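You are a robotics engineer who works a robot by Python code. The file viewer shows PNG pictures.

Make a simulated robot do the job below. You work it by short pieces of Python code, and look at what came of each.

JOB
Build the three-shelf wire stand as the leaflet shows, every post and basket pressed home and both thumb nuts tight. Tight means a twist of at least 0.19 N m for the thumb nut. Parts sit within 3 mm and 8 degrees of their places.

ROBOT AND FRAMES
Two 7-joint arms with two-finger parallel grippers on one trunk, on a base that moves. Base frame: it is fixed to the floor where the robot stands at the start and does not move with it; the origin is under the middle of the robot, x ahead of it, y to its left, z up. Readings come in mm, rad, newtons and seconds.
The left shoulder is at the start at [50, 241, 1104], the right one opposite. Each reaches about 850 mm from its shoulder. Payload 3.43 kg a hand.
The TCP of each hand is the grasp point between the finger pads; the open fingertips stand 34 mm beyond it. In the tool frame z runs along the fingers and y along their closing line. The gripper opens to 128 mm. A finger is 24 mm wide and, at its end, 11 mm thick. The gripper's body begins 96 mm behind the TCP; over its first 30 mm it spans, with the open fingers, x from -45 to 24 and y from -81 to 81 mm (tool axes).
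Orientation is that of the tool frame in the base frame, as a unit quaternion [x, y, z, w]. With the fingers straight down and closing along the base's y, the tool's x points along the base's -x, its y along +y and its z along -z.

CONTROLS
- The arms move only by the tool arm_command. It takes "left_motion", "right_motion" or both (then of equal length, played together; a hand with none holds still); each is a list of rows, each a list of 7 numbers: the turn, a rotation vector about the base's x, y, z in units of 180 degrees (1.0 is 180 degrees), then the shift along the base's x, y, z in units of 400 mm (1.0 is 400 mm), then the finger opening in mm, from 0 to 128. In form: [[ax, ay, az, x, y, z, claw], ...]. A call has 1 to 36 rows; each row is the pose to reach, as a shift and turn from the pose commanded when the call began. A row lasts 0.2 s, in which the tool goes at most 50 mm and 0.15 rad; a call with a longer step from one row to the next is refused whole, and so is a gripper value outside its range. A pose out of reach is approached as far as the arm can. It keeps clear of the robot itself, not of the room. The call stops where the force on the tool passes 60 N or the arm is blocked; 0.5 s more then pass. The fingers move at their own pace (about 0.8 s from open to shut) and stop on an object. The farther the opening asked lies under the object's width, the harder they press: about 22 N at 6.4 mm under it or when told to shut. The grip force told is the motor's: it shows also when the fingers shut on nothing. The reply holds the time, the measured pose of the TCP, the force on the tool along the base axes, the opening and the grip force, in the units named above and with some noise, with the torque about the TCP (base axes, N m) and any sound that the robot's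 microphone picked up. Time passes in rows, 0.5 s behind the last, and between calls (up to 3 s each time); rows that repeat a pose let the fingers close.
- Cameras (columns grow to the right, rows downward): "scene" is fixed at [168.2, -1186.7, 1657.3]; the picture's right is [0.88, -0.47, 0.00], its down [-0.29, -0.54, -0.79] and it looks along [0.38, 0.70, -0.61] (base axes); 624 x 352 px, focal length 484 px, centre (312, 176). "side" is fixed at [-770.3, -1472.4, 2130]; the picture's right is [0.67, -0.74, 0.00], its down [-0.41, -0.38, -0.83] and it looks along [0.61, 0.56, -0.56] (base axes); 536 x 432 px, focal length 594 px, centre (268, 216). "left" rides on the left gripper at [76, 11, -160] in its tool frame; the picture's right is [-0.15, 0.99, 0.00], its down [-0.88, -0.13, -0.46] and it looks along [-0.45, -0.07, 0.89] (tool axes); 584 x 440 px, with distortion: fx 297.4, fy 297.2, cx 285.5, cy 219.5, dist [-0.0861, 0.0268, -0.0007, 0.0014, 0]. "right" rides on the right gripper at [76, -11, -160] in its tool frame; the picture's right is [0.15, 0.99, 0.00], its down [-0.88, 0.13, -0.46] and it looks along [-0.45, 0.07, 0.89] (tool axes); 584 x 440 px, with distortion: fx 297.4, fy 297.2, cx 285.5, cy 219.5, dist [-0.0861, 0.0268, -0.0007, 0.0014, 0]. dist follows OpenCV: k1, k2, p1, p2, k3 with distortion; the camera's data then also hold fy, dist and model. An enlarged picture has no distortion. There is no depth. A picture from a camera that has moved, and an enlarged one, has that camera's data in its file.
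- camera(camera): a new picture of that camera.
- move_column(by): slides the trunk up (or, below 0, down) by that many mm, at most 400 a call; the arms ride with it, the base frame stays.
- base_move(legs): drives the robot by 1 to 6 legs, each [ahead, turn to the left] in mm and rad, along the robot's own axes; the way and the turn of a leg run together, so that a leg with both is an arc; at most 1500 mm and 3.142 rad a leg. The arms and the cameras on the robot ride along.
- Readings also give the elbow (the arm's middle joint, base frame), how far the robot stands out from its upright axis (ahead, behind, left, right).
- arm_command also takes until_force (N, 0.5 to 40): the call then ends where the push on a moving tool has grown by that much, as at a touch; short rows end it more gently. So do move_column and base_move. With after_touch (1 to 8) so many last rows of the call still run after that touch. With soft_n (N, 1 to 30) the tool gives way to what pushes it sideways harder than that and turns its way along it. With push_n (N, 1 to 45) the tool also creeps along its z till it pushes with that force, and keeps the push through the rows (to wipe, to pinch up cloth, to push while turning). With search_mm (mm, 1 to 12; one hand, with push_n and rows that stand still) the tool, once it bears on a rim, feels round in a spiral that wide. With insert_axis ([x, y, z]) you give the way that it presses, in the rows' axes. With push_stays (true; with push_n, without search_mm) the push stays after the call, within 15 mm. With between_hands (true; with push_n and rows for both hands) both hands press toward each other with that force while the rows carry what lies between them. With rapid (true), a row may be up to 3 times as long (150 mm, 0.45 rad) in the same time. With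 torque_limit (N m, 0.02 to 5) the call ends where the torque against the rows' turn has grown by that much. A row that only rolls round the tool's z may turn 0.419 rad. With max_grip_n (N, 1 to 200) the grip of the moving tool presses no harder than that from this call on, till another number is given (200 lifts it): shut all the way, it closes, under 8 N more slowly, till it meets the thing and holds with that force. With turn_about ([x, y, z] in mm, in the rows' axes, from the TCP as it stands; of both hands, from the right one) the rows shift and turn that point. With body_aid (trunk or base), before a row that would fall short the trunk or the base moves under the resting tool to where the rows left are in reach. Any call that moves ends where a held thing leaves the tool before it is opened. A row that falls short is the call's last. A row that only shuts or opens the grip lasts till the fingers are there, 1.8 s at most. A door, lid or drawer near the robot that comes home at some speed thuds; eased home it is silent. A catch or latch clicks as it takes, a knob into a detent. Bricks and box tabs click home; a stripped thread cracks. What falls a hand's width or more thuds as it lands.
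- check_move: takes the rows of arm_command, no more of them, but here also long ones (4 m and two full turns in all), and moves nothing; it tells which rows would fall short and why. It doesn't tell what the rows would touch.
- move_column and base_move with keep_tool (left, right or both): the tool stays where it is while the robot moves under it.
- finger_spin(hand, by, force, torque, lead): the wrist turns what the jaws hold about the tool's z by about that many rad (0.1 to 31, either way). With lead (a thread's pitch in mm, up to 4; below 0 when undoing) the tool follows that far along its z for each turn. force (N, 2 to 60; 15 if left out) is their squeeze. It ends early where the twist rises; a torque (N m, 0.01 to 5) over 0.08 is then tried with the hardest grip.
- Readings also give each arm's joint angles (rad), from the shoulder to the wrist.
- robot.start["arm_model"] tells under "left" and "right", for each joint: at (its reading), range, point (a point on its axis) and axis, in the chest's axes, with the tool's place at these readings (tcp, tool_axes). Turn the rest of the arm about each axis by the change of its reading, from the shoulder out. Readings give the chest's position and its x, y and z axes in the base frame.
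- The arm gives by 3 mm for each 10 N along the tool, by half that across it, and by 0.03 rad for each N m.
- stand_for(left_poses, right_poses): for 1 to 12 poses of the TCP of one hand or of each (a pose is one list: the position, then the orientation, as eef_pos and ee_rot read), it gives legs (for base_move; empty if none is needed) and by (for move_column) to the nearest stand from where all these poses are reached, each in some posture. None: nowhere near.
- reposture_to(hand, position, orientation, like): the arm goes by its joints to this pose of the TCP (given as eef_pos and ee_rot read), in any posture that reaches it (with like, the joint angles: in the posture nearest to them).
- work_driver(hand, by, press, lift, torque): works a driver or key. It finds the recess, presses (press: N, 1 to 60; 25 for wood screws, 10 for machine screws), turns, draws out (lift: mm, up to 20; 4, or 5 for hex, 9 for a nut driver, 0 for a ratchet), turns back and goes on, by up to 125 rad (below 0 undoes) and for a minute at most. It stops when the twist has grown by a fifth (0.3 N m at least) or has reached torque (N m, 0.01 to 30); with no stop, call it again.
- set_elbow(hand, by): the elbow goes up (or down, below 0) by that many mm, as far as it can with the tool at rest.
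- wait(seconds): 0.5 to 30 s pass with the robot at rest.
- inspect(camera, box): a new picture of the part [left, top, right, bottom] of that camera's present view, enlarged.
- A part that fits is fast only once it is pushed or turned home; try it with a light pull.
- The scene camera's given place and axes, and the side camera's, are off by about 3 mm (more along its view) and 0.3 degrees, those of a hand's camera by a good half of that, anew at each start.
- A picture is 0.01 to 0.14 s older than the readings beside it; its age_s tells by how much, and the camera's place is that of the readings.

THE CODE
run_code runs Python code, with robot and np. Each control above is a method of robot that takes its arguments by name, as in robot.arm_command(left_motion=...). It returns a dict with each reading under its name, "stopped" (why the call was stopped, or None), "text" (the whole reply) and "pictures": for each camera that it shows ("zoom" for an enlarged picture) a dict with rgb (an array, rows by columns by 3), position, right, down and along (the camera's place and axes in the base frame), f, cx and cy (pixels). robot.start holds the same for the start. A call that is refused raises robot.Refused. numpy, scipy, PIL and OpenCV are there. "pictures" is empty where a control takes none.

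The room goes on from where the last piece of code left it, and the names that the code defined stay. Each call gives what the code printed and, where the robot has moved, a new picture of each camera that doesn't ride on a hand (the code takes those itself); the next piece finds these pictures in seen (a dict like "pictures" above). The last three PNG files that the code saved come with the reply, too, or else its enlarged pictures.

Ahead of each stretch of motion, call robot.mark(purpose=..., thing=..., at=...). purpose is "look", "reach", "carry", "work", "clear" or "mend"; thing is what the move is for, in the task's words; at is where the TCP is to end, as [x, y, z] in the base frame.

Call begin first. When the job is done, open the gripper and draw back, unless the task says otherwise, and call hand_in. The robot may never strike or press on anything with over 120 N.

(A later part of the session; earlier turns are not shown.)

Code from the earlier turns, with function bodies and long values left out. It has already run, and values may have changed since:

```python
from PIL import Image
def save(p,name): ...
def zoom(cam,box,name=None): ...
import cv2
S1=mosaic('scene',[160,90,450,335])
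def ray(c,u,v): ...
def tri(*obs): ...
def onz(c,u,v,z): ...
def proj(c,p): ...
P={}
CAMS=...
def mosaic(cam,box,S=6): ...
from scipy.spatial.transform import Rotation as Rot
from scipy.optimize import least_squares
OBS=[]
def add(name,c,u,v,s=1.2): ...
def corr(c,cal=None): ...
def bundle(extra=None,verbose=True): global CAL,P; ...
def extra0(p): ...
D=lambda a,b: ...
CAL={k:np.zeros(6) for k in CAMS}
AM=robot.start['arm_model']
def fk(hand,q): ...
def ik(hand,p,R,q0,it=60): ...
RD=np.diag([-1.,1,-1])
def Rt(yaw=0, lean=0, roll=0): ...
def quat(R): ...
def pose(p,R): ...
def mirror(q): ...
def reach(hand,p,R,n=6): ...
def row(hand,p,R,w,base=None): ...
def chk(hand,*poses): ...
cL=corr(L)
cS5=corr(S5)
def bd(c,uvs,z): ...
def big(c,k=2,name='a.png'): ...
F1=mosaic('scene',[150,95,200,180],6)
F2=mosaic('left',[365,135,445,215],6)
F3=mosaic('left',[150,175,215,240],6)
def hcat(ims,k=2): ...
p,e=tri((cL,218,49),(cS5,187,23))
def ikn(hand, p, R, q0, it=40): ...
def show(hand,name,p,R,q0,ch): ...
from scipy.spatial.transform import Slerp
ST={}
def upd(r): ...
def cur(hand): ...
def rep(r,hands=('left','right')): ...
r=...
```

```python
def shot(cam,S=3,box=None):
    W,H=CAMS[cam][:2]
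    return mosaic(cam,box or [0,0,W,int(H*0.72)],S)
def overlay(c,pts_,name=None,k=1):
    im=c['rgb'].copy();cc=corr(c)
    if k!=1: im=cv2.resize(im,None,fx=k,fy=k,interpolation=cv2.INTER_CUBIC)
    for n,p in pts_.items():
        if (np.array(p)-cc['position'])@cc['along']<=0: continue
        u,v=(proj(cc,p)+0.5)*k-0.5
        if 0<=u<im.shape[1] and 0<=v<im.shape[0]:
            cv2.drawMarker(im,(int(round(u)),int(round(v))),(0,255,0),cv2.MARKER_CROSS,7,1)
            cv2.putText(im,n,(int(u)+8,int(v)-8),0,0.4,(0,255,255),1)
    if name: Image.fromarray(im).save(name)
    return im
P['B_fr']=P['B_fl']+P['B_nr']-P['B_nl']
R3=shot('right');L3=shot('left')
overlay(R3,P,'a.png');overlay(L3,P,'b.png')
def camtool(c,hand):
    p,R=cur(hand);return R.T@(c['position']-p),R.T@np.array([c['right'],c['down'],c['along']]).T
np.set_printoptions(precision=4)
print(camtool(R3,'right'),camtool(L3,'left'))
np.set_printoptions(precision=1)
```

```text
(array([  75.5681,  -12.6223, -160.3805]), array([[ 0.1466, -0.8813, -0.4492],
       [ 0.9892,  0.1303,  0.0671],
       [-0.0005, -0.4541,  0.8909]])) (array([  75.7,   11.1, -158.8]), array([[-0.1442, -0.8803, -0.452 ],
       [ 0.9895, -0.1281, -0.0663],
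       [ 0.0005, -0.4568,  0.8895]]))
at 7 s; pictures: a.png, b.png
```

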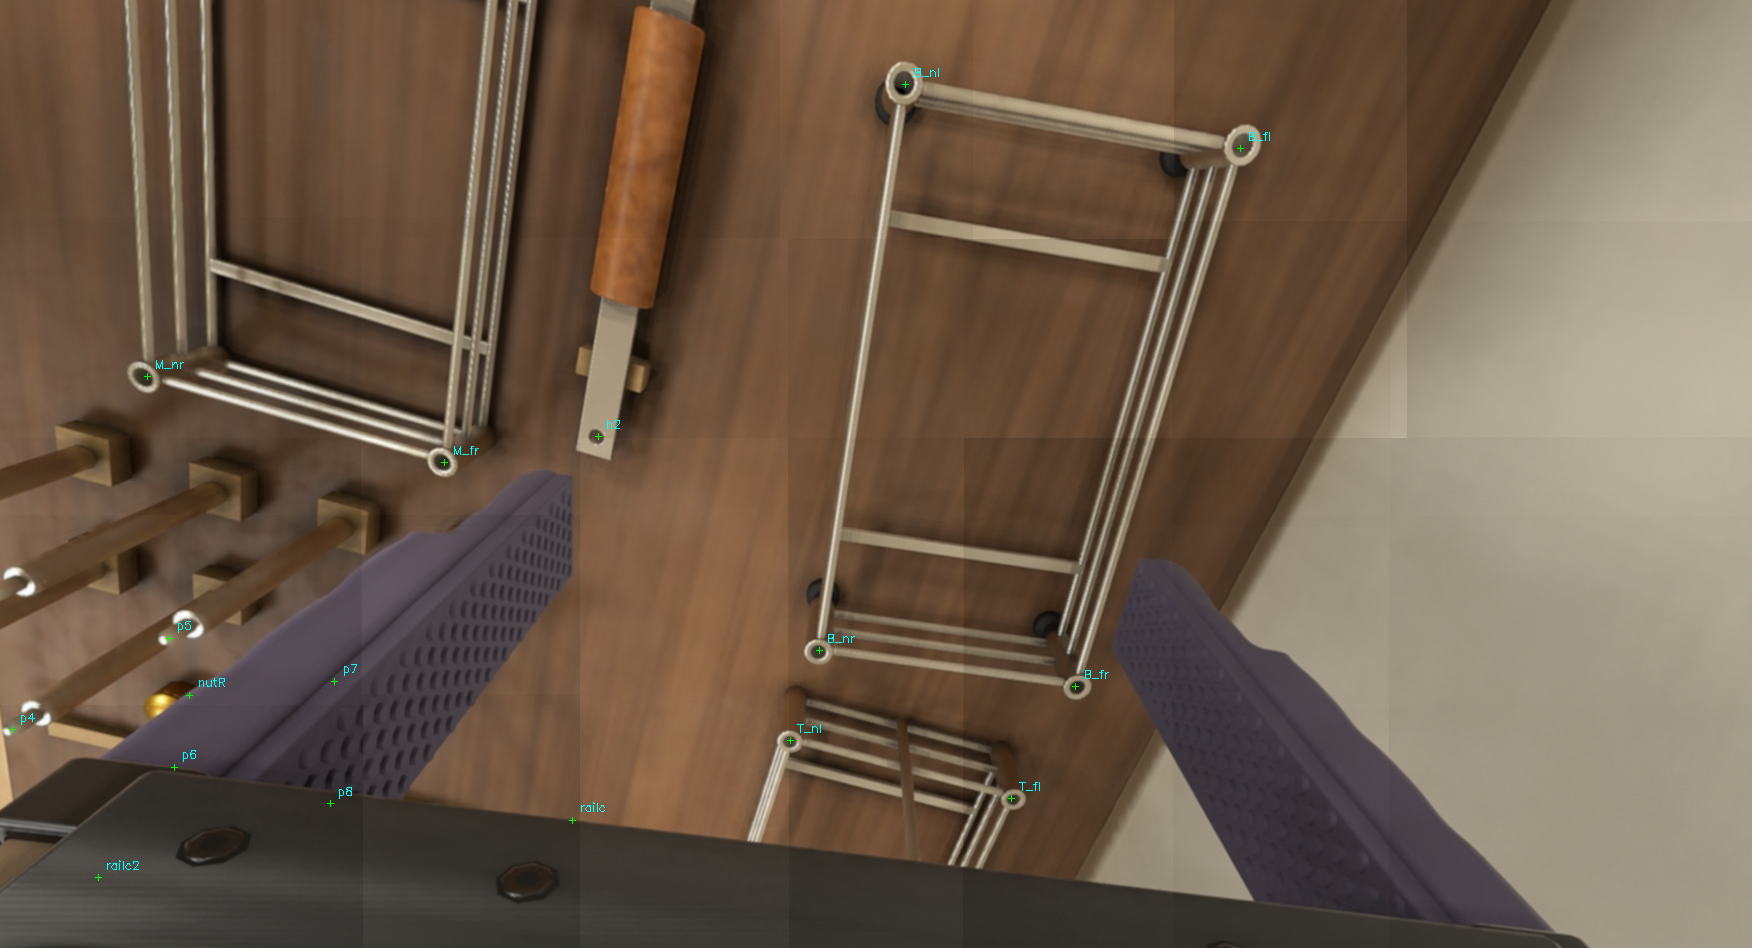

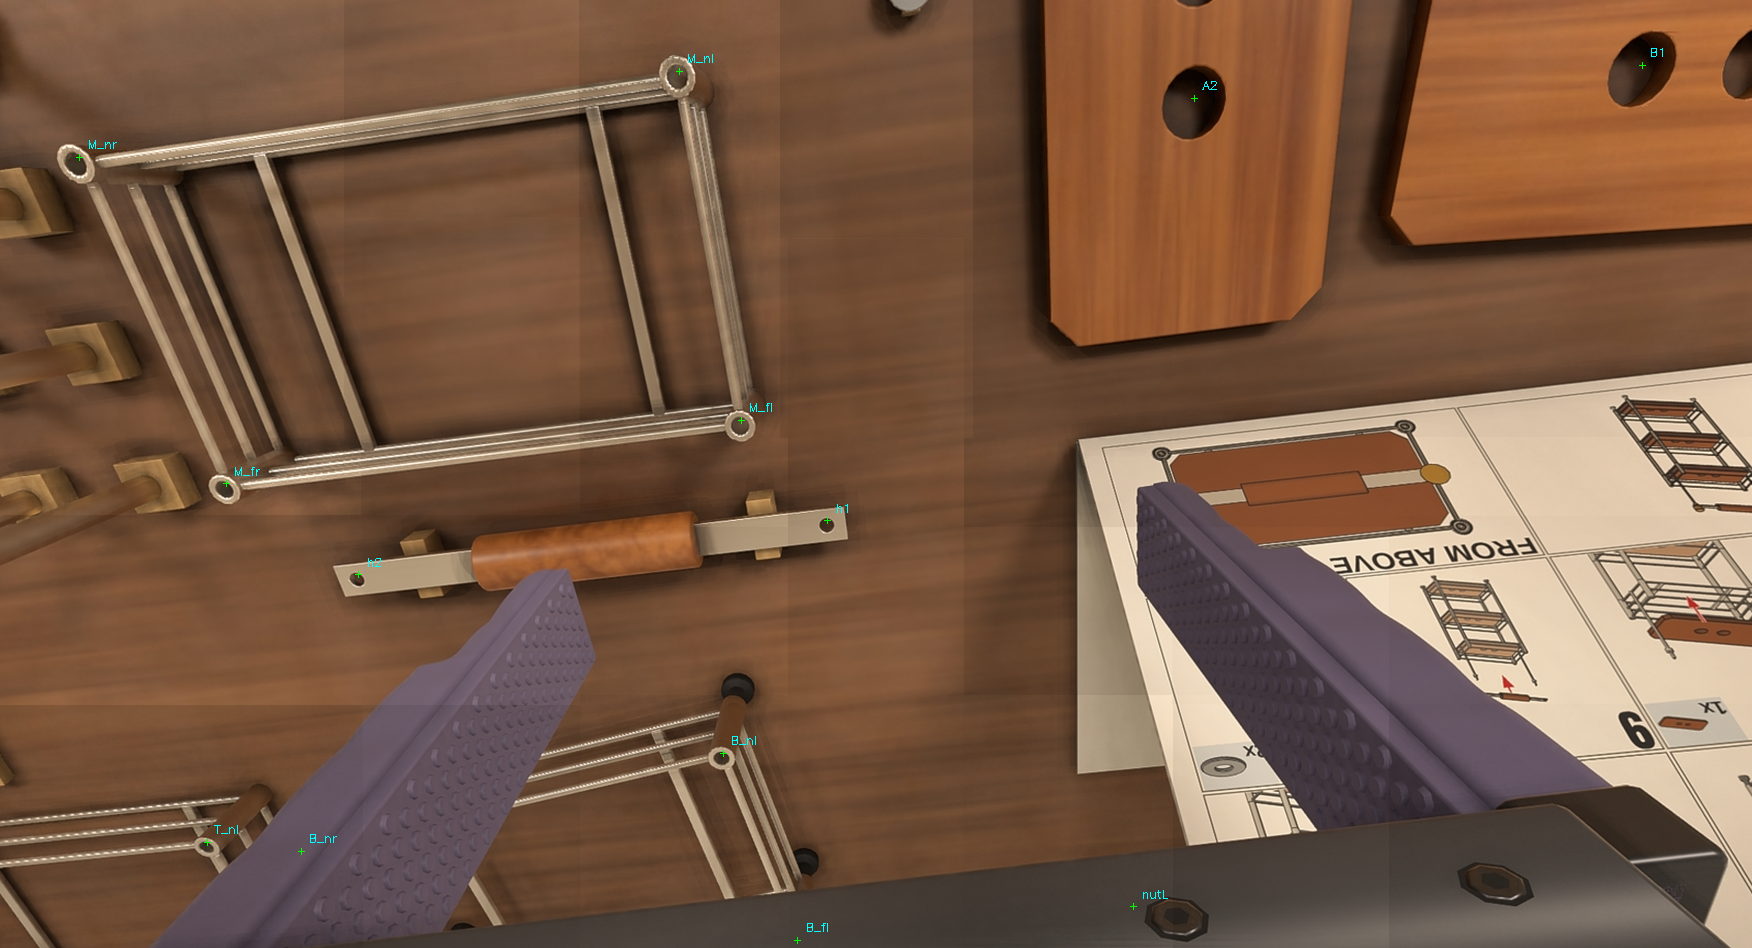

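```python
for n,uv in {'B_nl':(904,83.5),'B_fl':(1243,145),'B_nr':(818.5,651),'B_fr':(1077,686.5),'T_nl':(789.5,741),'T_fl':(1013,799.5),'M_nr':(143.5,376.5),'M_fr':(442.5,461.5),'h2':(596.5,436.5)}.items(): add(n,R3,*uv,1.0)
for n,uv in {'M_nl':(677,76.5),'M_nr':(76,163),'M_fl':(740,426),'M_fr':(224.5,488.5),'h1':(826.5,524.5),'h2':(357,579),'B_nl':(722,757.5),'T_nl':(206.5,846),'A2':(1193.5,102.5),'B1':(1642,69)}.items(): add(n,L3,*uv,1.0)
def extra1(p):
    e=extra0(p);e.append((p['B_fr'][2]-p['B_nl'][2])/0.2)
    for x in 'BMT':
        d=lambda a,b:np.linalg.norm(p[x+a]-p[x+b])
        e+=[(d('_nl','_fl')-124)/0.2,(d('_nr','_fr')-124)/0.2,(d('_nl','_nr')-226)/0.2,(d('_fl','_fr')-226)/0.2,(d('_nl','_fr')-d('_nr','_fl'))/0.2]
    return e
s=bundle(extra1)
for k in sorted(P): print(k,P[k])
```

```text
{'scene': array([-0.1,  0. ,  0.4, -3.8,  3. , -1.7]), 'side': array([-0.7,  2.3, -0.9, -2.9,  1.8, -2.4]), 'left': array([-2.6,  1.7,  4.1,  0.1, -1.8, -1.2]), 'right': array([-2.3,  2. , -1.3, -0.2,  1.8, -0.8])}
res M_nl left [-0.9  3.4]
res M_nr left [0.4 5. ]
res M_fl left [-0.8 -2.9]
res M_fr left [ 0.8 -2. ]
res h2 left [ 0.2 -2.3]
res B_nl left [-0.5 -2.3]
A1 [479.7 252.7 709.9]
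A2 [524.3 251.6 709.9]
B1 [539.  426.  709.9]
B2 [542.9 470.2 709.9]
B_fl [886.2  29.2 769.7]
B_fr [ 913.2 -195.2  769.8]
B_nl [763.   14.4 769.8]
B_nr [ 790.  -210.   769.7]
M_fl [614.1  52.  749. ]
M_fr [ 607.9 -174.   749.2]
M_nl [490.1  55.5 749. ]
M_nr [ 483.8 -170.6  749.1]
T_fl [ 914.9 -278.7  749.1]
T_fr [ 908.7 -504.7  749.1]
T_nl [ 790.9 -275.3  749.2]
T_nr [ 784.7 -501.3  749.1]
T_ul [ 852.3 -274.   887.6]
T_ur [ 846.2 -506.3  887.6]
h1 [672.6  78.9 719.3]
h2 [ 665.7 -153.8  719.3]
hole1 [ 661.8 -585.   715.3]
hole2 [ 706.2 -586.1  714.7]
nutL [949.3 225.1 704.7]
nutR [ 465.4 -361.   708.8]
p1 [ 427.7 -231.   842. ]
p2 [ 425.9 -291.1  842. ]
p3 [ 487.4 -232.6  842. ]
p4 [ 486.1 -292.6  841.9]
p5 [ 547.6 -234.4  842. ]
p6 [ 546.2 -294.2  842. ]
p7 [ 607.9 -236.   842. ]
p8 [ 606.8 -296.   842. ]
railc [ 678.  -405.6  690.2]
railc2 [ 389.7 -532.2  692. ]
w [468.5 144.2 707.9]
w2 [418.3 145.5 707.9]
at 7 s; pictures: none, as the robot has not moved
```

```python
OFF={}
def pkey(c): return (c['cam'],)+tuple(np.round(c['position'],1))
def corr(c,cal=None,off=None):
    e=(cal or CAL)[c['cam']]+(OFF if off is None else off).get(pkey(c),0)
    R0=np.array([c['right'],c['down'],c['along']]).T
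    u_,_,vt=np.linalg.svd(R0);R0=u_@vt
    R=R0@Rot.from_rotvec(e[:3]*1e-3).as_matrix()
    d=dict(c);d['position']=np.array(c['position'])+R0@e[3:];d['right'],d['down'],d['along']=R.T
    return d
def bundle(extra=None,verbose=True):
    global CAL,P,OFF
    names=sorted(set(o[0] for o in OBS));P0=[]
    for n in names:
        ob=[(corr(o[1]),o[2],o[3]) for o in OBS if o[0]==n]
        P0.append(P[n] if n in P else (tri(*ob)[0] if len(ob)>1 else onz(*ob[0],740)))
    cams=list(CAMS);idx={n:i for i,n in enumerate(names)}
    ucams={id(o[1]):o[1] for o in OBS}
    keys=sorted(set(pkey(c) for c in ucams.values() if c['cam'] in('left','right')));n0=24+6*len(keys)
    def res(x,split=False):
        cal={k:x[6*i:6*i+6] for i,k in enumerate(cams)};off={k:x[24+6*i:30+6*i] for i,k in enumerate(keys)};pp=x[n0:].reshape(-1,3)
        cc={i:corr(c,cal,off) for i,c in ucams.items()}
        r=[(proj(cc[id(c)],pp[idx[n]])-[u,v])/s for n,c,u,v,s in OBS]
        if split: return r
        pr=[cal[k]/(np.array([4,4,4,2.5,2.5,4]) if k in('scene','side') else np.array([2.5,2.5,2.5,1.5,1.5,2])) for k in cams]+[off[k]/np.array([0.8,0.8,0.8,0.6,0.6,0.6]) for k in keys]
        ex=extra({n:pp[i] for n,i in idx.items()}) if extra else []
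        return np.concatenate(r+pr+[np.array(ex,float)])
    x0=np.concatenate([CAL[k] for k in cams]+[OFF.get(k,np.zeros(6)) for k in keys]+[np.ravel(P0)])
    s=least_squares(res,x0,loss='soft_l1',f_scale=2.5)
    CAL={k:s.x[6*i:6*i+6] for i,k in enumerate(cams)};OFF={k:s.x[24+6*i:30+6*i] for i,k in enumerate(keys)}
    for n,i in idx.items(): P[n]=s.x[n0+3*i:n0+3+3*i]
    if verbose:
        print(CAL);print({(k[0],float(k[1])):v for k,v in OFF.items()})
        for o,r in zip(OBS,res(s.x,True)):
            if np.abs(r).max()>1.8: print('res',o[0],o[1]['cam'],r*o[4])
    return s
s=bundle(extra1)
for k in sorted(P): print(k,P[k],end='; ')

def plan(start,wps,win=2.2,n=None):
    """start=(p,R,w); wps=[(p,R,w,speed mm per row)] -> list of poses, one per row, corners rounded, eased."""
    T=[0];ps=[np.array(start[0],float)];Rs=[start[1]];ws=[start[2]]
    for p,R,w,v in wps:
        p=np.array(p,float);a=np.linalg.norm(Rot.from_matrix(R@Rs[-1].T).as_rotvec())
        T.append(T[-1]+max(np.linalg.norm(p-ps[-1])/v,a/(0.135*min(1,v/30+0.2)),0.3));ps.append(p);Rs.append(R);ws.append(w)
    T=np.array(T);N=n or int(np.ceil(T[-1]+win));T=T*(N-win)/T[-1]
    tt=np.arange(1,N+1)[:,None]-np.linspace(0,win,23)[None,:]
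    tt=np.clip(tt,0,T[-1])
    sl=Slerp(T,Rot.from_matrix(Rs));ps=np.array(ps);out=[]
    for t in tt:
        p=np.array([np.interp(t,T,ps[:,i]).mean() for i in range(3)])
        out.append((p,sl(t).mean().as_matrix(),float(np.interp(t,T,ws).mean())))
    return out
W={'left':128.,'right':128.}
def rows_for(hand,wps,win=2.2,n=None,hold=0,base=None):
    b=base or cur(hand)
    ps=plan((b[0],b[1],W[hand]),wps,win,n);ps+=[ps[-1]]*hold
    return [row(hand,p,R,min(128,max(0,w)),b) for p,R,w in ps]
def go(hand,wps,win=2.2,hold=0,check=True,base=None,**kw):
    rows=rows_for(hand,wps,win,hold=hold,base=base)
    if check:
        t=robot.check_move(**{hand+'_motion':rows})['text']
        if 'every row is in reach' not in t: print('NOT MOVED',len(rows),t);return None
    r=robot.arm_command(**{hand+'_motion':rows},**kw);W[hand]=rows[-1][6]
    print(len(rows),'rows',end=' ');return rep(r,(hand,))
def go2(wl,wr,win=2.2,**kw):
    n=max(len(rows_for('left',wl,win)),len(rows_for('right',wr,win)))
    a=rows_for('left',wl,win,n);b=rows_for('right',wr,win,n)
    t=robot.check_move(left_motion=a,right_motion=b)['text']
    if 'would fall short' in t: print('NOT MOVED',t);return None
    r=robot.arm_command(left_motion=a,right_motion=b,**kw);W['left']=a[-1][6];W['right']=b[-1][6]
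    print(n,'rows',end=' ');return rep(r)
def grip(hand,w,**kw):
    r=robot.arm_command(**{hand+'_motion':[[0,0,0,0,0,0,w]]},**kw);W[hand]=w;return rep(r,(hand,))
def yawof(a,b): return np.degrees(np.arctan2(*(P[b]-P[a])[1::-1]))
print();print(yawof('B_nl','B_fl'),yawof('B_nr','B_nl')-90,(P['B_nl']+P['B_nr'])/2)
```

```text
{'scene': array([-0.4, -1.7,  0.5, -1.5,  2.1,  0.8]), 'side': array([-1.1,  1.6, -1.2, -1.2,  0.4,  1.8]), 'left': array([-0.7, -0.3,  0.8, -0. , -1.3, -0.3]), 'right': array([-2. ,  0.9, -2.7, -0.2,  2.1, -0.9])}
{('left', 352.5): array([-0.5, -0.1, -0.3, -0.1,  0.8, -0.1]), ('left', 539.9): array([ 0.4,  0. ,  0.4,  0.1, -1.1,  0.1]), ('right', 228.2): array([-0.3,  0.2, -0.2, -0.1,  0.4, -0.4]), ('right', 754.1): array([ 0.1, -0.1, -0. ,  0.1, -0.1,  0.3])}
A1 [479.  250.2 712.2]; A2 [523.1 249.1 712.2]; B1 [537.3 421.8 712.2]; B2 [541.  465.5 712.2]; B_fl [885.4  29.1 770.1]; B_fr [ 912.6 -195.3  770.1]; B_nl [762.3  14.1 770.1]; B_nr [ 789.5 -210.2  770.1]; M_fl [613.6  51.5 750. ]; M_fr [ 607.7 -174.4  750. ]; M_nl [489.7  54.8 750. ]; M_nr [ 483.7 -171.1  750.1]; T_fl [ 914.2 -278.3  750. ]; T_fr [ 908.2 -504.2  750. ]; T_nl [ 790.2 -274.9  750. ]; T_nr [ 784.2 -500.9  750. ]; T_ul [ 851.7 -273.9  888.2]; T_ur [ 845.9 -505.8  888.2]; h1 [671.4  78.1 720.6]; h2 [ 665.4 -153.8  720.6]; hole1 [ 662.  -584.3  716.3]; hole2 [ 706.3 -585.4  715.8]; nutL [949.3 225.1 704.7]; nutR [ 465.4 -361.   708.8]; p1 [ 428.1 -231.3  842.9]; p2 [ 426.5 -291.4  843. ]; p3 [ 488.  -232.9  843. ]; p4 [ 486.5 -292.9  842.9]; p5 [ 548.1 -234.4  842.9]; p6 [ 546.4 -294.4  843. ]; p7 [ 607.8 -236.3  842.9]; p8 [ 606.7 -296.2  842.9]; railc [ 678.  -405.6  690.2]; railc2 [ 389.7 -532.2  692. ]; w [468.3 142.5 709.7]; w2 [418.4 143.8 709.6]; 
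6.933391842614792 6.926223117774072 [775.9 -98.1 770.1]
at 7 s; pictures: none, as the robot has not moved
```

```python
RB=Rt(-90+6.93)
robot.mark(purpose='reach',thing='footed basket',at=[775.9,-98.1,751])
go('right',[([775.9,-98.1,830],RB,34,45),([775.9,-98.1,751],RB,26,25)])
R4=shot('right',2);overlay(R4,P,'a.png')
```

```text
9 rows t=9.2 stopped=None
 right p=[774.2, -96.9, 750.8] F=[-3.4, 0.7, 0.7] T=[0.02, 0.01, 0.01] w=26.6 gf=0.3 q=[ 1.4  0.2 -1.6  0.9 -1.7  1.4 -1. ]
 base [183.3, -0.8, 0.003] chest [186.7, -0.4, 1104.9] ["right joints allow a turn about the tool's z of: [4.014, -1.92]"]
at 9 s; pictures: scene, side, a.png
```

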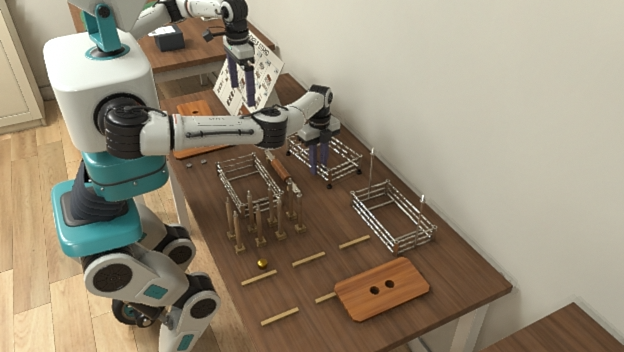

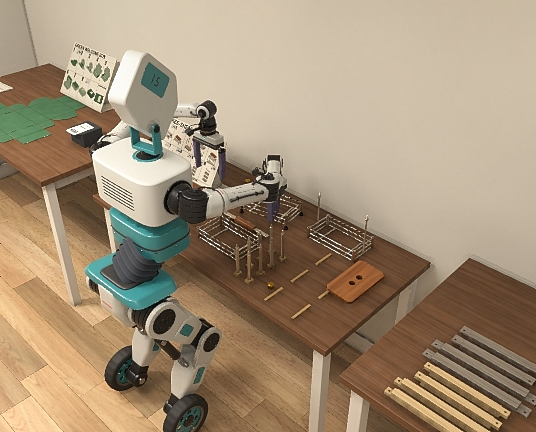

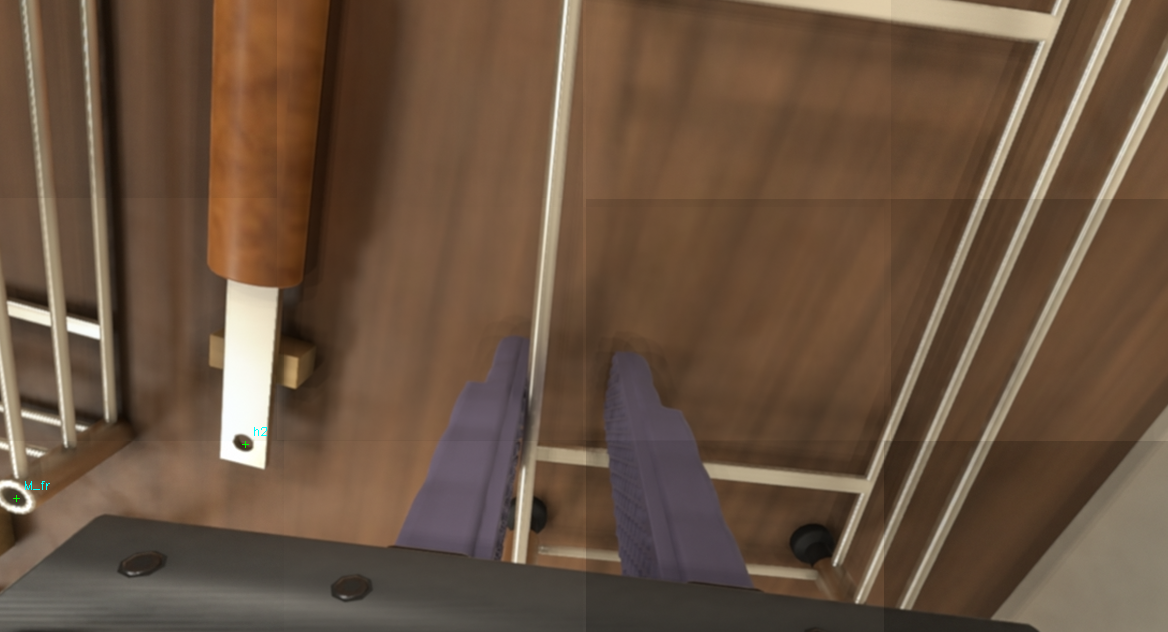

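```python
Sa=mosaic('scene',[270,100,390,200]);Sb=mosaic('side',[235,165,330,240])
overlay(Sa,P,'a.png',2);overlay(Sb,P,'b.png',2)
print(ST['right_ee_rot'],R4['position'])
```

```text
[0.664, 0.747, -0.001, -0.003] [754.3 -24.  910.7]
at 9 s; pictures: a.png, b.png
```

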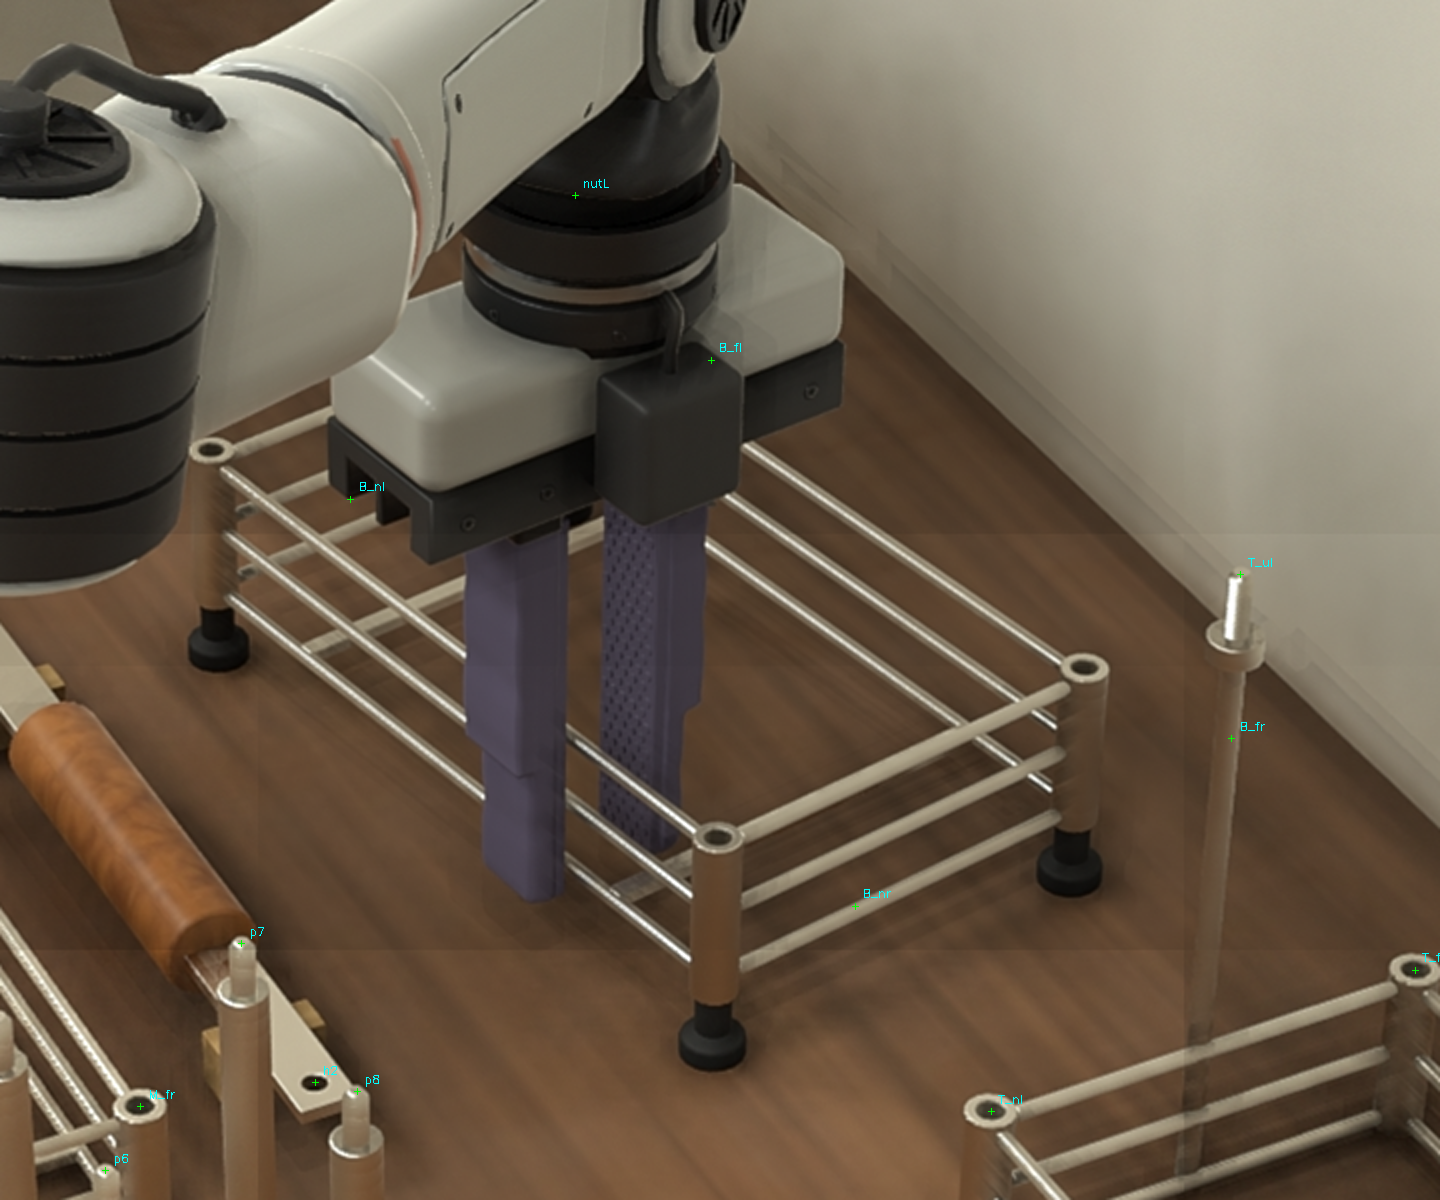

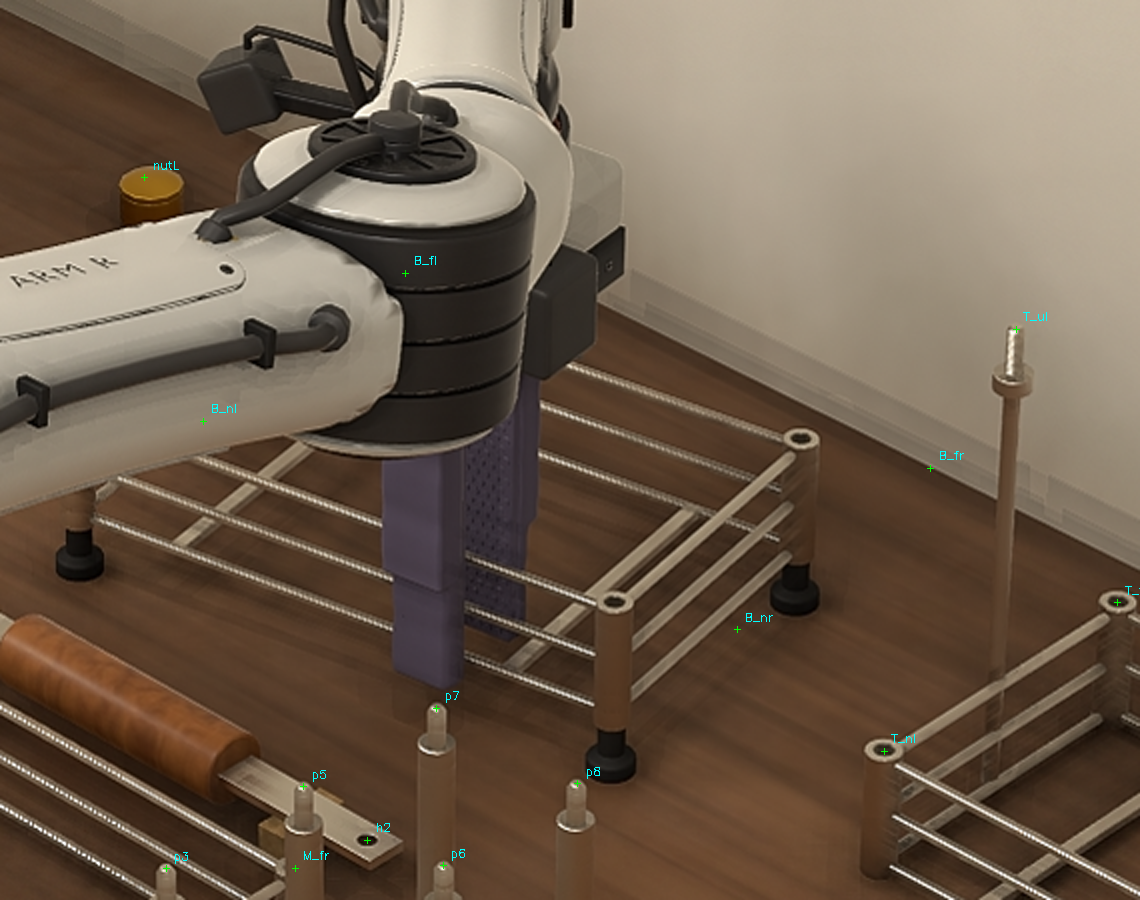

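```python
def px(c,u,v,k): return (corr(c),(u+0.5)/k-0.5,(v+0.5)/k-0.5)
for n,o in {'nl':px(Sa,210,449,2),'nr':px(Sa,717,836,2),'fr':px(Sa,1083,667,2),'nr2':px(Sb,614,602,2),'fr2':px(Sb,800,438,2)}.items(): print(n,onz(*o,770.1))
print(tri(px(Sa,717,836,2),px(Sb,614,602,2)),tri(px(Sa,1083,667,2),px(Sb,800,438,2)))
S6=mosaic('scene',[160,90,450,335],4);overlay(S6,P,'a.png')
```

```text
nl [739.2  55.1 770.1]
nr [ 773.7 -168.6  770.1]
fr [ 896.2 -149.9  770.1]
nr2 [ 773.8 -168.7  770.1]
fr2 [ 896.7 -149.3  770.1]
(array([ 773.4, -169. ,  770.4]), [0.008111795230487835, 0.008111795230702053]) (array([ 896.3, -149.7,  770.2]), [0.22683943403950893, 0.2268394340395609])
at 9 s; pictures: a.png
```

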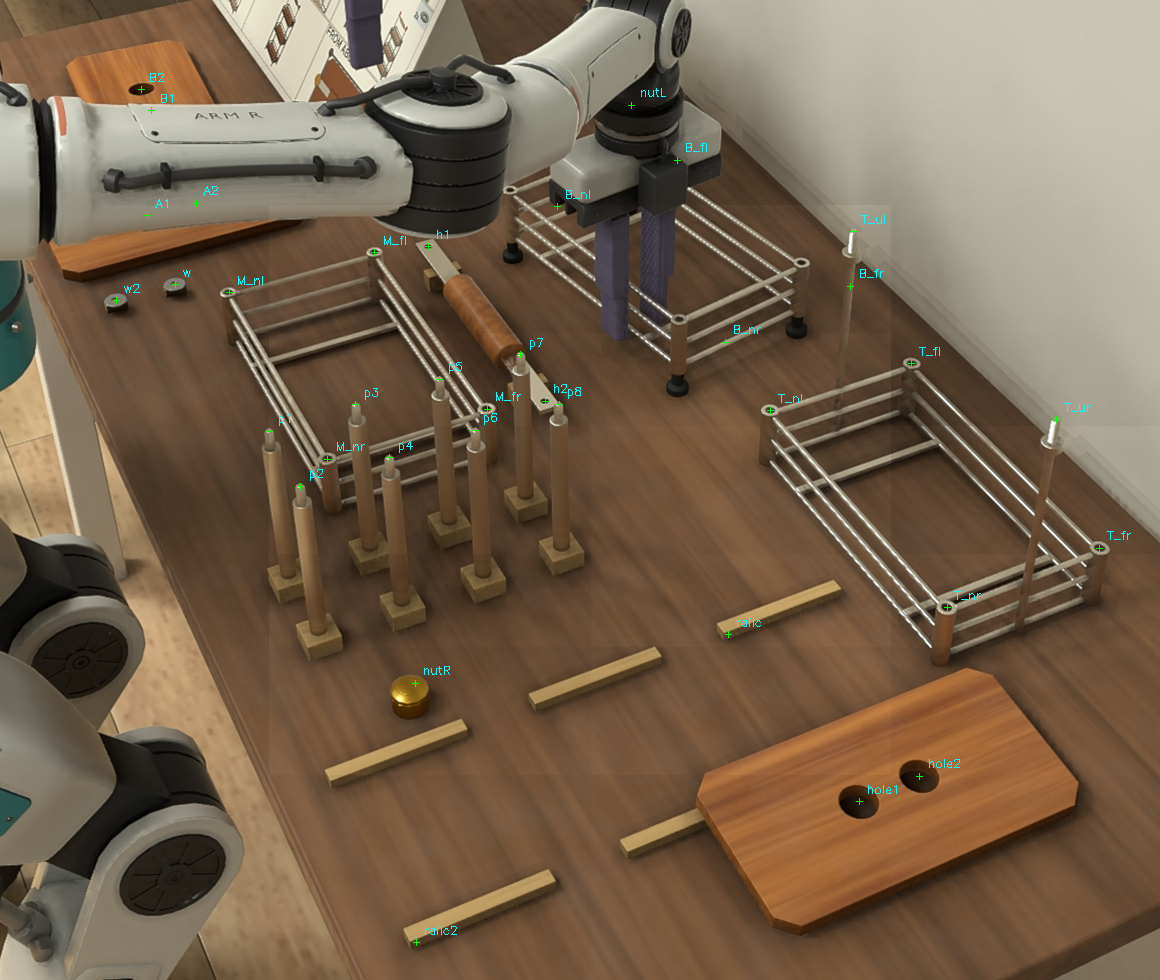

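```python
def rz(a): return Rot.from_euler('z',a,degrees=True).as_matrix()
g=np.array([817.7,-47.2,751])+rz(8.8)@[-62,-41.6,0];print(g)
robot.mark(purpose='reach',thing='footed basket',at=list(g))
b=(np.array([775.9,-98.1,751]),RB)
go('right',[(g,Rt(-90+8.8),22,10)],win=1.5,base=b)
grip('right',0)
robot.mark(purpose='carry',thing='footed basket',at=[734.6,-134.9,751])
r=go('right',[(g+[0,0,7],Rt(-90+8.8),0,4)],win=1,until_force=14,base=(g,Rt(-90+8.8)))
```

```text
[762.8 -97.8 751. ]
3 rows t=10.3 stopped=None
 right p=[764.4, -98.2, 751.6] F=[-0.4, -0.1, -0.6] T=[0.01, 0.0, 0.0] w=22.6 gf=0.1 q=[ 1.4  0.2 -1.6  1.  -1.7  1.4 -0.9]
 base [183.3, -0.8, 0.003] chest [186.9, -0.5, 1104.9] ["right joints allow a turn about the tool's z of: [4.014, -1.92]"]
t=11.1 stopped=None
 right p=[764.5, -98.0, 751.7] F=[-0.3, -0.3, 0.9] T=[0.01, -0.02, 0.14] w=3.9 gf=21.5 q=[ 1.4  0.2 -1.6  1.  -1.7  1.4 -1. ]
 base [183.3, -0.8, 0.003] chest [186.9, -0.5, 1104.9] ['left_mean force: [-0.13, -0.01, 0.15]', 'right_mean force: [-0.01, 0.44, -0.03]', "right joints allow a turn about the tool's z of: [4.014, -1.92]"]
3 rows t=12.3 stopped=None
 right p=[762.0, -98.0, 757.8] F=[0.1, 0.0, -3.2] T=[-0.16, 0.15, 0.01] w=3.9 gf=21.9 q=[ 1.4  0.2 -1.6  1.  -1.7  1.4 -0.9]
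 base [183.3, -0.8, 0.003] chest [187.2, -0.5, 1104.9] ["right joints allow a turn about the tool's z of: [4.014, -1.92]"]
at 12 s; pictures: scene, side
```

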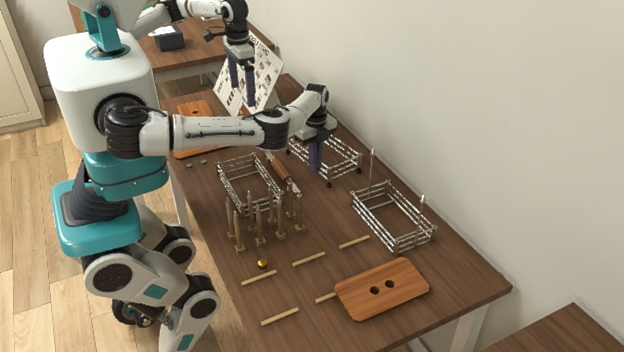

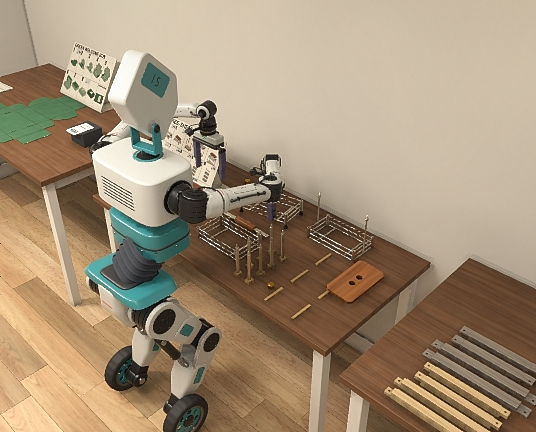

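```python
# estimate of the commanded pose, filtered over the noisy readings
_dR=Rt(-83)@Rot.from_quat([0.662,0.75,0.001,0.002]).as_matrix().T
EST={'right':[np.array([762.5,-98.0,758.3]),_dR@Rt(-90+8.8),0.2,2e-6],'left':[np.array([615.4,100.7,968.6]),RD.copy(),0.2,1e-6]}
def unload(hand):
    p,R=cur(hand);F=np.array(ST.get(hand+'_mean force_',ST[hand+'_wrist_force']),float);T=np.array(ST[hand+'_torque'],float)
    if np.linalg.norm(F)>2.0:
        f=R.T@F;p=p-R@(f*[0.15,0.15,0.3])
    if np.linalg.norm(T)>0.08: R=Rot.from_rotvec(-0.03*T).as_matrix()@R
    return p,R
def kal(hand,target=None,q=0.1,reset=False):
    e=EST[hand]
    if target is not None: e[0],e[1]=np.array(target[0],float),target[1]
    e[2]+=q;e[3]+=q*1e-5
    if reset: e[2]=100;e[3]=1
    p,R=unload(hand);K=e[2]/(e[2]+0.5);Kr=e[3]/(e[3]+6e-6)
    e[0]=e[0]+K*(p-e[0]);e[2]*=(1-K)
    e[1]=Rot.from_rotvec(Kr*Rot.from_matrix(R@e[1].T).as_rotvec()).as_matrix()@e[1];e[3]*=(1-Kr)
def est(hand): return EST[hand][0].copy(),EST[hand][1].copy()
def after(hand,r,target,special=False):
    d=np.linalg.norm(np.array(target[0])-EST[hand][0])
    if r.get('stopped') or special: kal(hand,reset=True)
    else: kal(hand,target,q=min(0.3,0.01+d*0.002))
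def go(hand,wps,win=2.2,hold=0,check=True,**kw):
    rows=rows_for(hand,wps,win,hold=hold,base=est(hand))
    if check:
        t=robot.check_move(**{hand+'_motion':rows})['text']
        if 'every row is in reach' not in t: print('NOT MOVED',len(rows),t);raise RuntimeError('reach')
    r=robot.arm_command(**{hand+'_motion':rows},**kw);W[hand]=rows[-1][6]
    print(len(rows),'rows',end=' ');rep(r,(hand,));after(hand,r,wps[-1],any(k in kw for k in('push_n','soft_n')));print(' est',EST[hand][0]);return r
def go2(wl,wr,win=2.2,**kw):
    n=max(len(rows_for('left',wl,win,base=est('left'))),len(rows_for('right',wr,win,base=est('right'))))
    a=rows_for('left',wl,win,n,base=est('left'));b=rows_for('right',wr,win,n,base=est('right'))
    t=robot.check_move(left_motion=a,right_motion=b)['text']
    if 'would fall short' in t: print('NOT MOVED',t);raise RuntimeError('reach')
    r=robot.arm_command(left_motion=a,right_motion=b,**kw);W['left']=a[-1][6];W['right']=b[-1][6]
    print(n,'rows',end=' ');rep(r);after('left',r,wl[-1]);after('right',r,wr[-1]);return r
def grip(hand,w,**kw):
    r=robot.arm_command(**{hand+'_motion':[[0,0,0,0,0,0,w]]},**kw);W[hand]=w;rep(r,(hand,));kal(hand,q=0.01);return r
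def rep(r,hands=('left','right')):
    upd(r)
    s='t=%s stopped=%s'%(r.get('time'),r.get('stopped'))
    for h in hands:
        if h+'_eef_pos' in r:
            s+='\n %s p=%s F=%s T=%s w=%s gf=%s q=%s'%(h,r[h+'_eef_pos'],r[h+'_wrist_force'],r[h+'_torque'],r[h+'_gripper_width'],r[h+'_gripper_force'],[round(v,2) for v in r[h+'_joint angles']])
    known=('time','left_eef','left_ee_rot','left_wrist','left_torque','left_gripper','left_joint','left_elbow','right_eef','right_ee_rot','right_wrist','right_torque','right_gripper','right_joint','right_elbow','trunk travel','robot x','stands out','chest','right joints allow','left joints allow')
    ex=[l for l in r['text'].split('\n') if not l.startswith(known)]
    s+='\n chest %s %s'%(r.get('chest position'),ex)
    print(s);return r
RB=Rt(-83)
go('right',[([734.6,-134.9,759],RB,0,18),([734.6,-134.9,750.8],RB,0,5)],win=1.6)
robot.mark(purpose='clear',thing='footed basket',at=[734.6,-134.9,900])
grip('right',26)
```

```text
6 rows t=13.8 stopped=None
 right p=[734.9, -134.6, 752.3] F=[-1.6, -0.3, -2.9] T=[-0.09, 0.12, 0.02] w=3.9 gf=22.0 q=[1.39, 0.39, -1.67, 1.22, -1.67, 1.36, -0.85]
 chest [186.1, 0.5, 1106.0] []
 est [ 734.8 -134.8  751.7]
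t=14.6 stopped=None
 right p=[735.2, -134.4, 752.4] F=[0.3, 0.5, 0.9] T=[0.01, -0.05, -0.04] w=25.7 gf=0.1 q=[1.39, 0.39, -1.67, 1.22, -1.67, 1.36, -0.85]
 chest [185.9, 0.5, 1106.0] ['left_mean force: [-0.21, -0.14, 0.18]', 'right_mean force: [-0.15, 0.32, -1.43]']
at 15 s; pictures: scene, side
```

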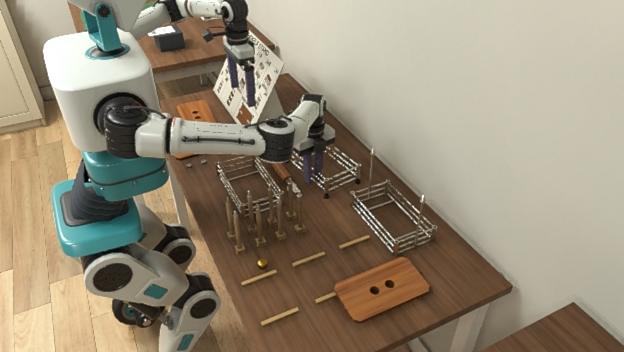

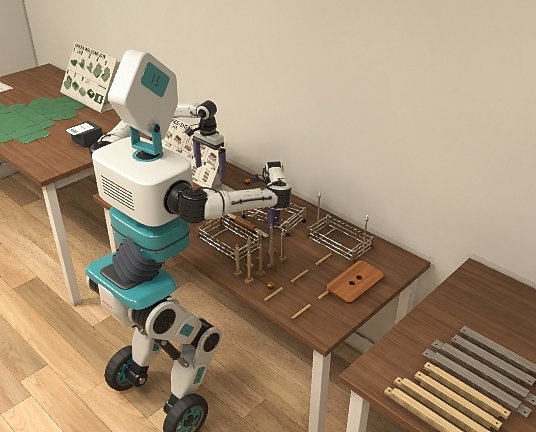

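```python
def wedge(c,R,d):
    # TCP that puts the low fingertip corners d mm under point c (middle of the two holes, on the board's top)
    sx=-12 if R[2,0]>0 else 12
    return np.array(c,float)+[0,0,-d]-R@[sx,0,34]
cA=(P['A1']+P['A2'])/2;RA=Rt(90+yawof('A1','A2'),-45)
gA=wedge(cA,RA,7);print(gA,RA[:,2])
robot.mark(purpose='reach',thing='first board',at=list(gA))
go2([(gA+[0,0,55],RA,33,40)],[([735,-135,915],RB,30,40),([480,-320,925],Rt(-90),36,42)])
L4=shot('left',3);overlay(L4,P,'a.png')
```

```text
[501.5 265.2 737.7] [-0.  -0.7 -0.7]
15 rows t=18.5 stopped=None
 left p=[501.1, 265.2, 792.4] F=[-1.2, 0.8, 0.7] T=[-0.03, 0.0, 0.02] w=32.6 gf=0.1 q=[1.0, 1.53, -1.5, 2.0, -0.92, 0.91, -1.57]
 right p=[479.6, -320.7, 923.2] F=[0.0, -0.3, -0.6] T=[0.06, -0.01, 0.02] w=35.6 gf=0.2 q=[1.67, 1.47, -1.45, 2.4, -1.41, 1.7, -0.64]
 chest [186.3, 0.2, 1109.7] []
at 18 s; pictures: scene, side, a.png
```

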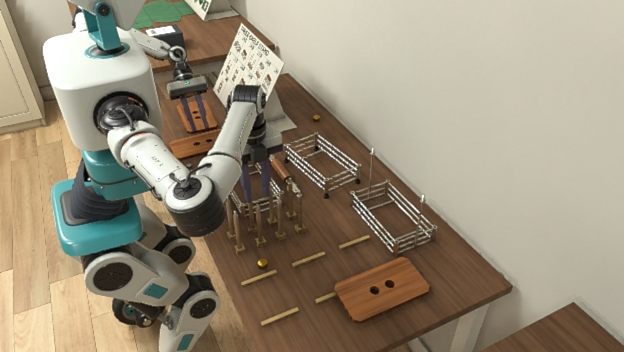

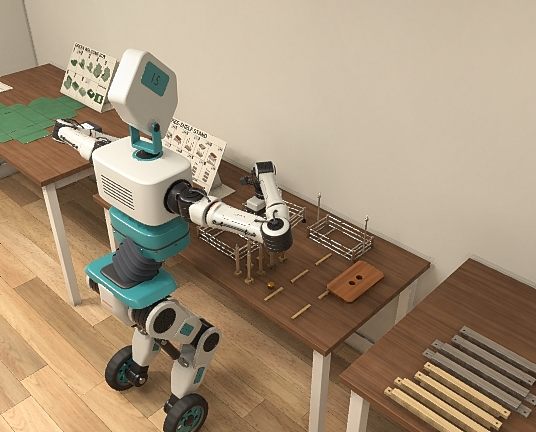

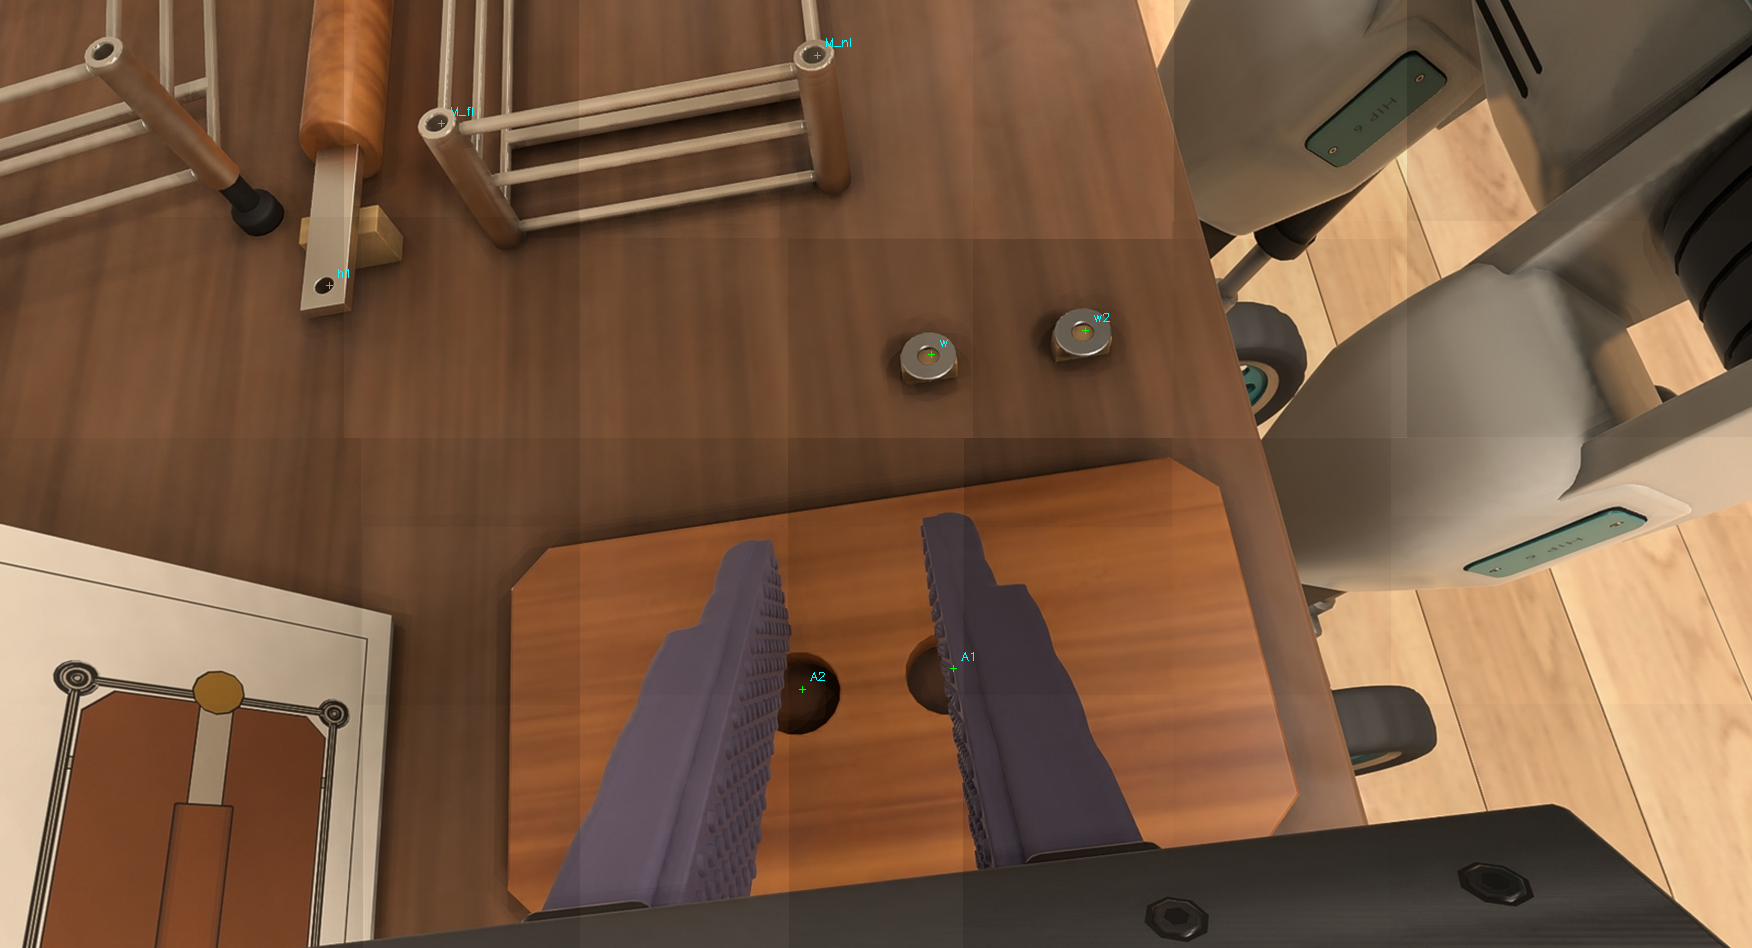

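```python
for n,uv in {'M_nl':(813.5,55),'M_fl':(437.5,123),'h1':(324,285.5),'w':(928.5,356),'w2':(1082.5,331.5),'A2':(799,693),'A1':(948,673.5)}.items(): add(n,L4,*uv,1.2)
s=bundle(extra1)
for k in('A1','A2','w','w2','M_nl','h1'):print(k,P[k])
MOUNT={'left':(np.array([75.6,11.2,-159.6]),np.array([[-0.1452,-0.8809,-0.4504],[0.9894,-0.1293,-0.066],[0,-0.4552,0.8904]])),
       'right':(np.array([75.6,-11.2,-159.6]),np.array([[0.1452,-0.8809,-0.4504],[0.9894,0.1293,0.066],[0,-0.4552,0.8904]]))}
def toolcam(c):
    # the picture's camera expressed in the tool frame
    p,R=MOUNT[c['cam']];d=dict(c);d['position']=p;d['right'],d['down'],d['along']=R.T;return corr(d,off={})
def fingers(w,extra=False):
    d={}
    for sy in(-1,1):
        for sx in(-1,1): d['f%+d%+d'%(sx,sy)]=np.array([12*sx,sy*w/2,34.])
    return d
for c,w in((L3,128),(L4,33),(R3,128)):
    print({k:proj(toolcam(c),p) for k,p in fingers(w).items()})
cc=corr(L4);print(np.array([onz(cc,u,v,P['A1'][2]) for u,v in[(548,548),(1170,458),(1219,487),(1297,795),(511,589),(508,890)]]))
Z=mosaic('left',[220,160,360,260],6);big(Z,2,'a.png')
```

```text
{'scene': array([-0.5, -1.3,  0.4, -1.9,  1.9,  1.1]), 'side': array([-1.1,  1.7, -1.2, -1.5,  0.3,  1.9]), 'left': array([-1.1, -0.1,  1.2,  0.4, -1.2,  0.1]), 'right': array([-1.9,  0.7, -2.5,  0.3,  2.1, -0.7])}
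{('left', 352.5): array([-0.4, -0. , -0.3, -0.1,  0.8, -0.3]), ('left', 490.8): array([-0.1,  0.1, -0.2,  0.1, -0.1,  0.3]), ('left', 539.9): array([ 0.4, -0.1,  0.6,  0.1, -1. , -0. ]), ('right', 228.2): array([-0.4,  0.1, -0.3, -0.1,  0.6, -0.3]), ('right', 754.1): array([ 0.2, -0.1,  0. ,  0.2, -0.3,  0.2])}
A1 [479.9 251.2 711.1]
A2 [523.7 250.  711.2]
w [468.8 143.1 709.2]
w2 [418.8 144.3 709.1]
M_nl [490.1  55.2 749.8]
h1 [672.   78.5 720.3]
{'f-1-1': array([600.8, 657.8]), 'f+1-1': array([572.2, 566.3]), 'f-1+1': array([1132.9,  586.3]), 'f+1+1': array([1132.2,  486.9])}
{'f-1-1': array([793.3, 632. ]), 'f+1-1': array([774.5, 537.6]), 'f-1+1': array([930.5, 613.5]), 'f+1+1': array([918.8, 517.1])}
{'f-1-1': array([577.7, 571. ]), 'f+1-1': array([578.4, 471.2]), 'f-1+1': array([1107.9,  643.6]), 'f+1+1': array([1136.4,  551.7])}
[[597.8 189.8 711.1]
 [403.3 195.4 711.1]
 [391.8 207.5 711.1]
 [394.9 299.5 711.1]
 [610.1 201.7 711.1]
 [612.1 293.8 711.1]]
at 18 s; pictures: a.png
```

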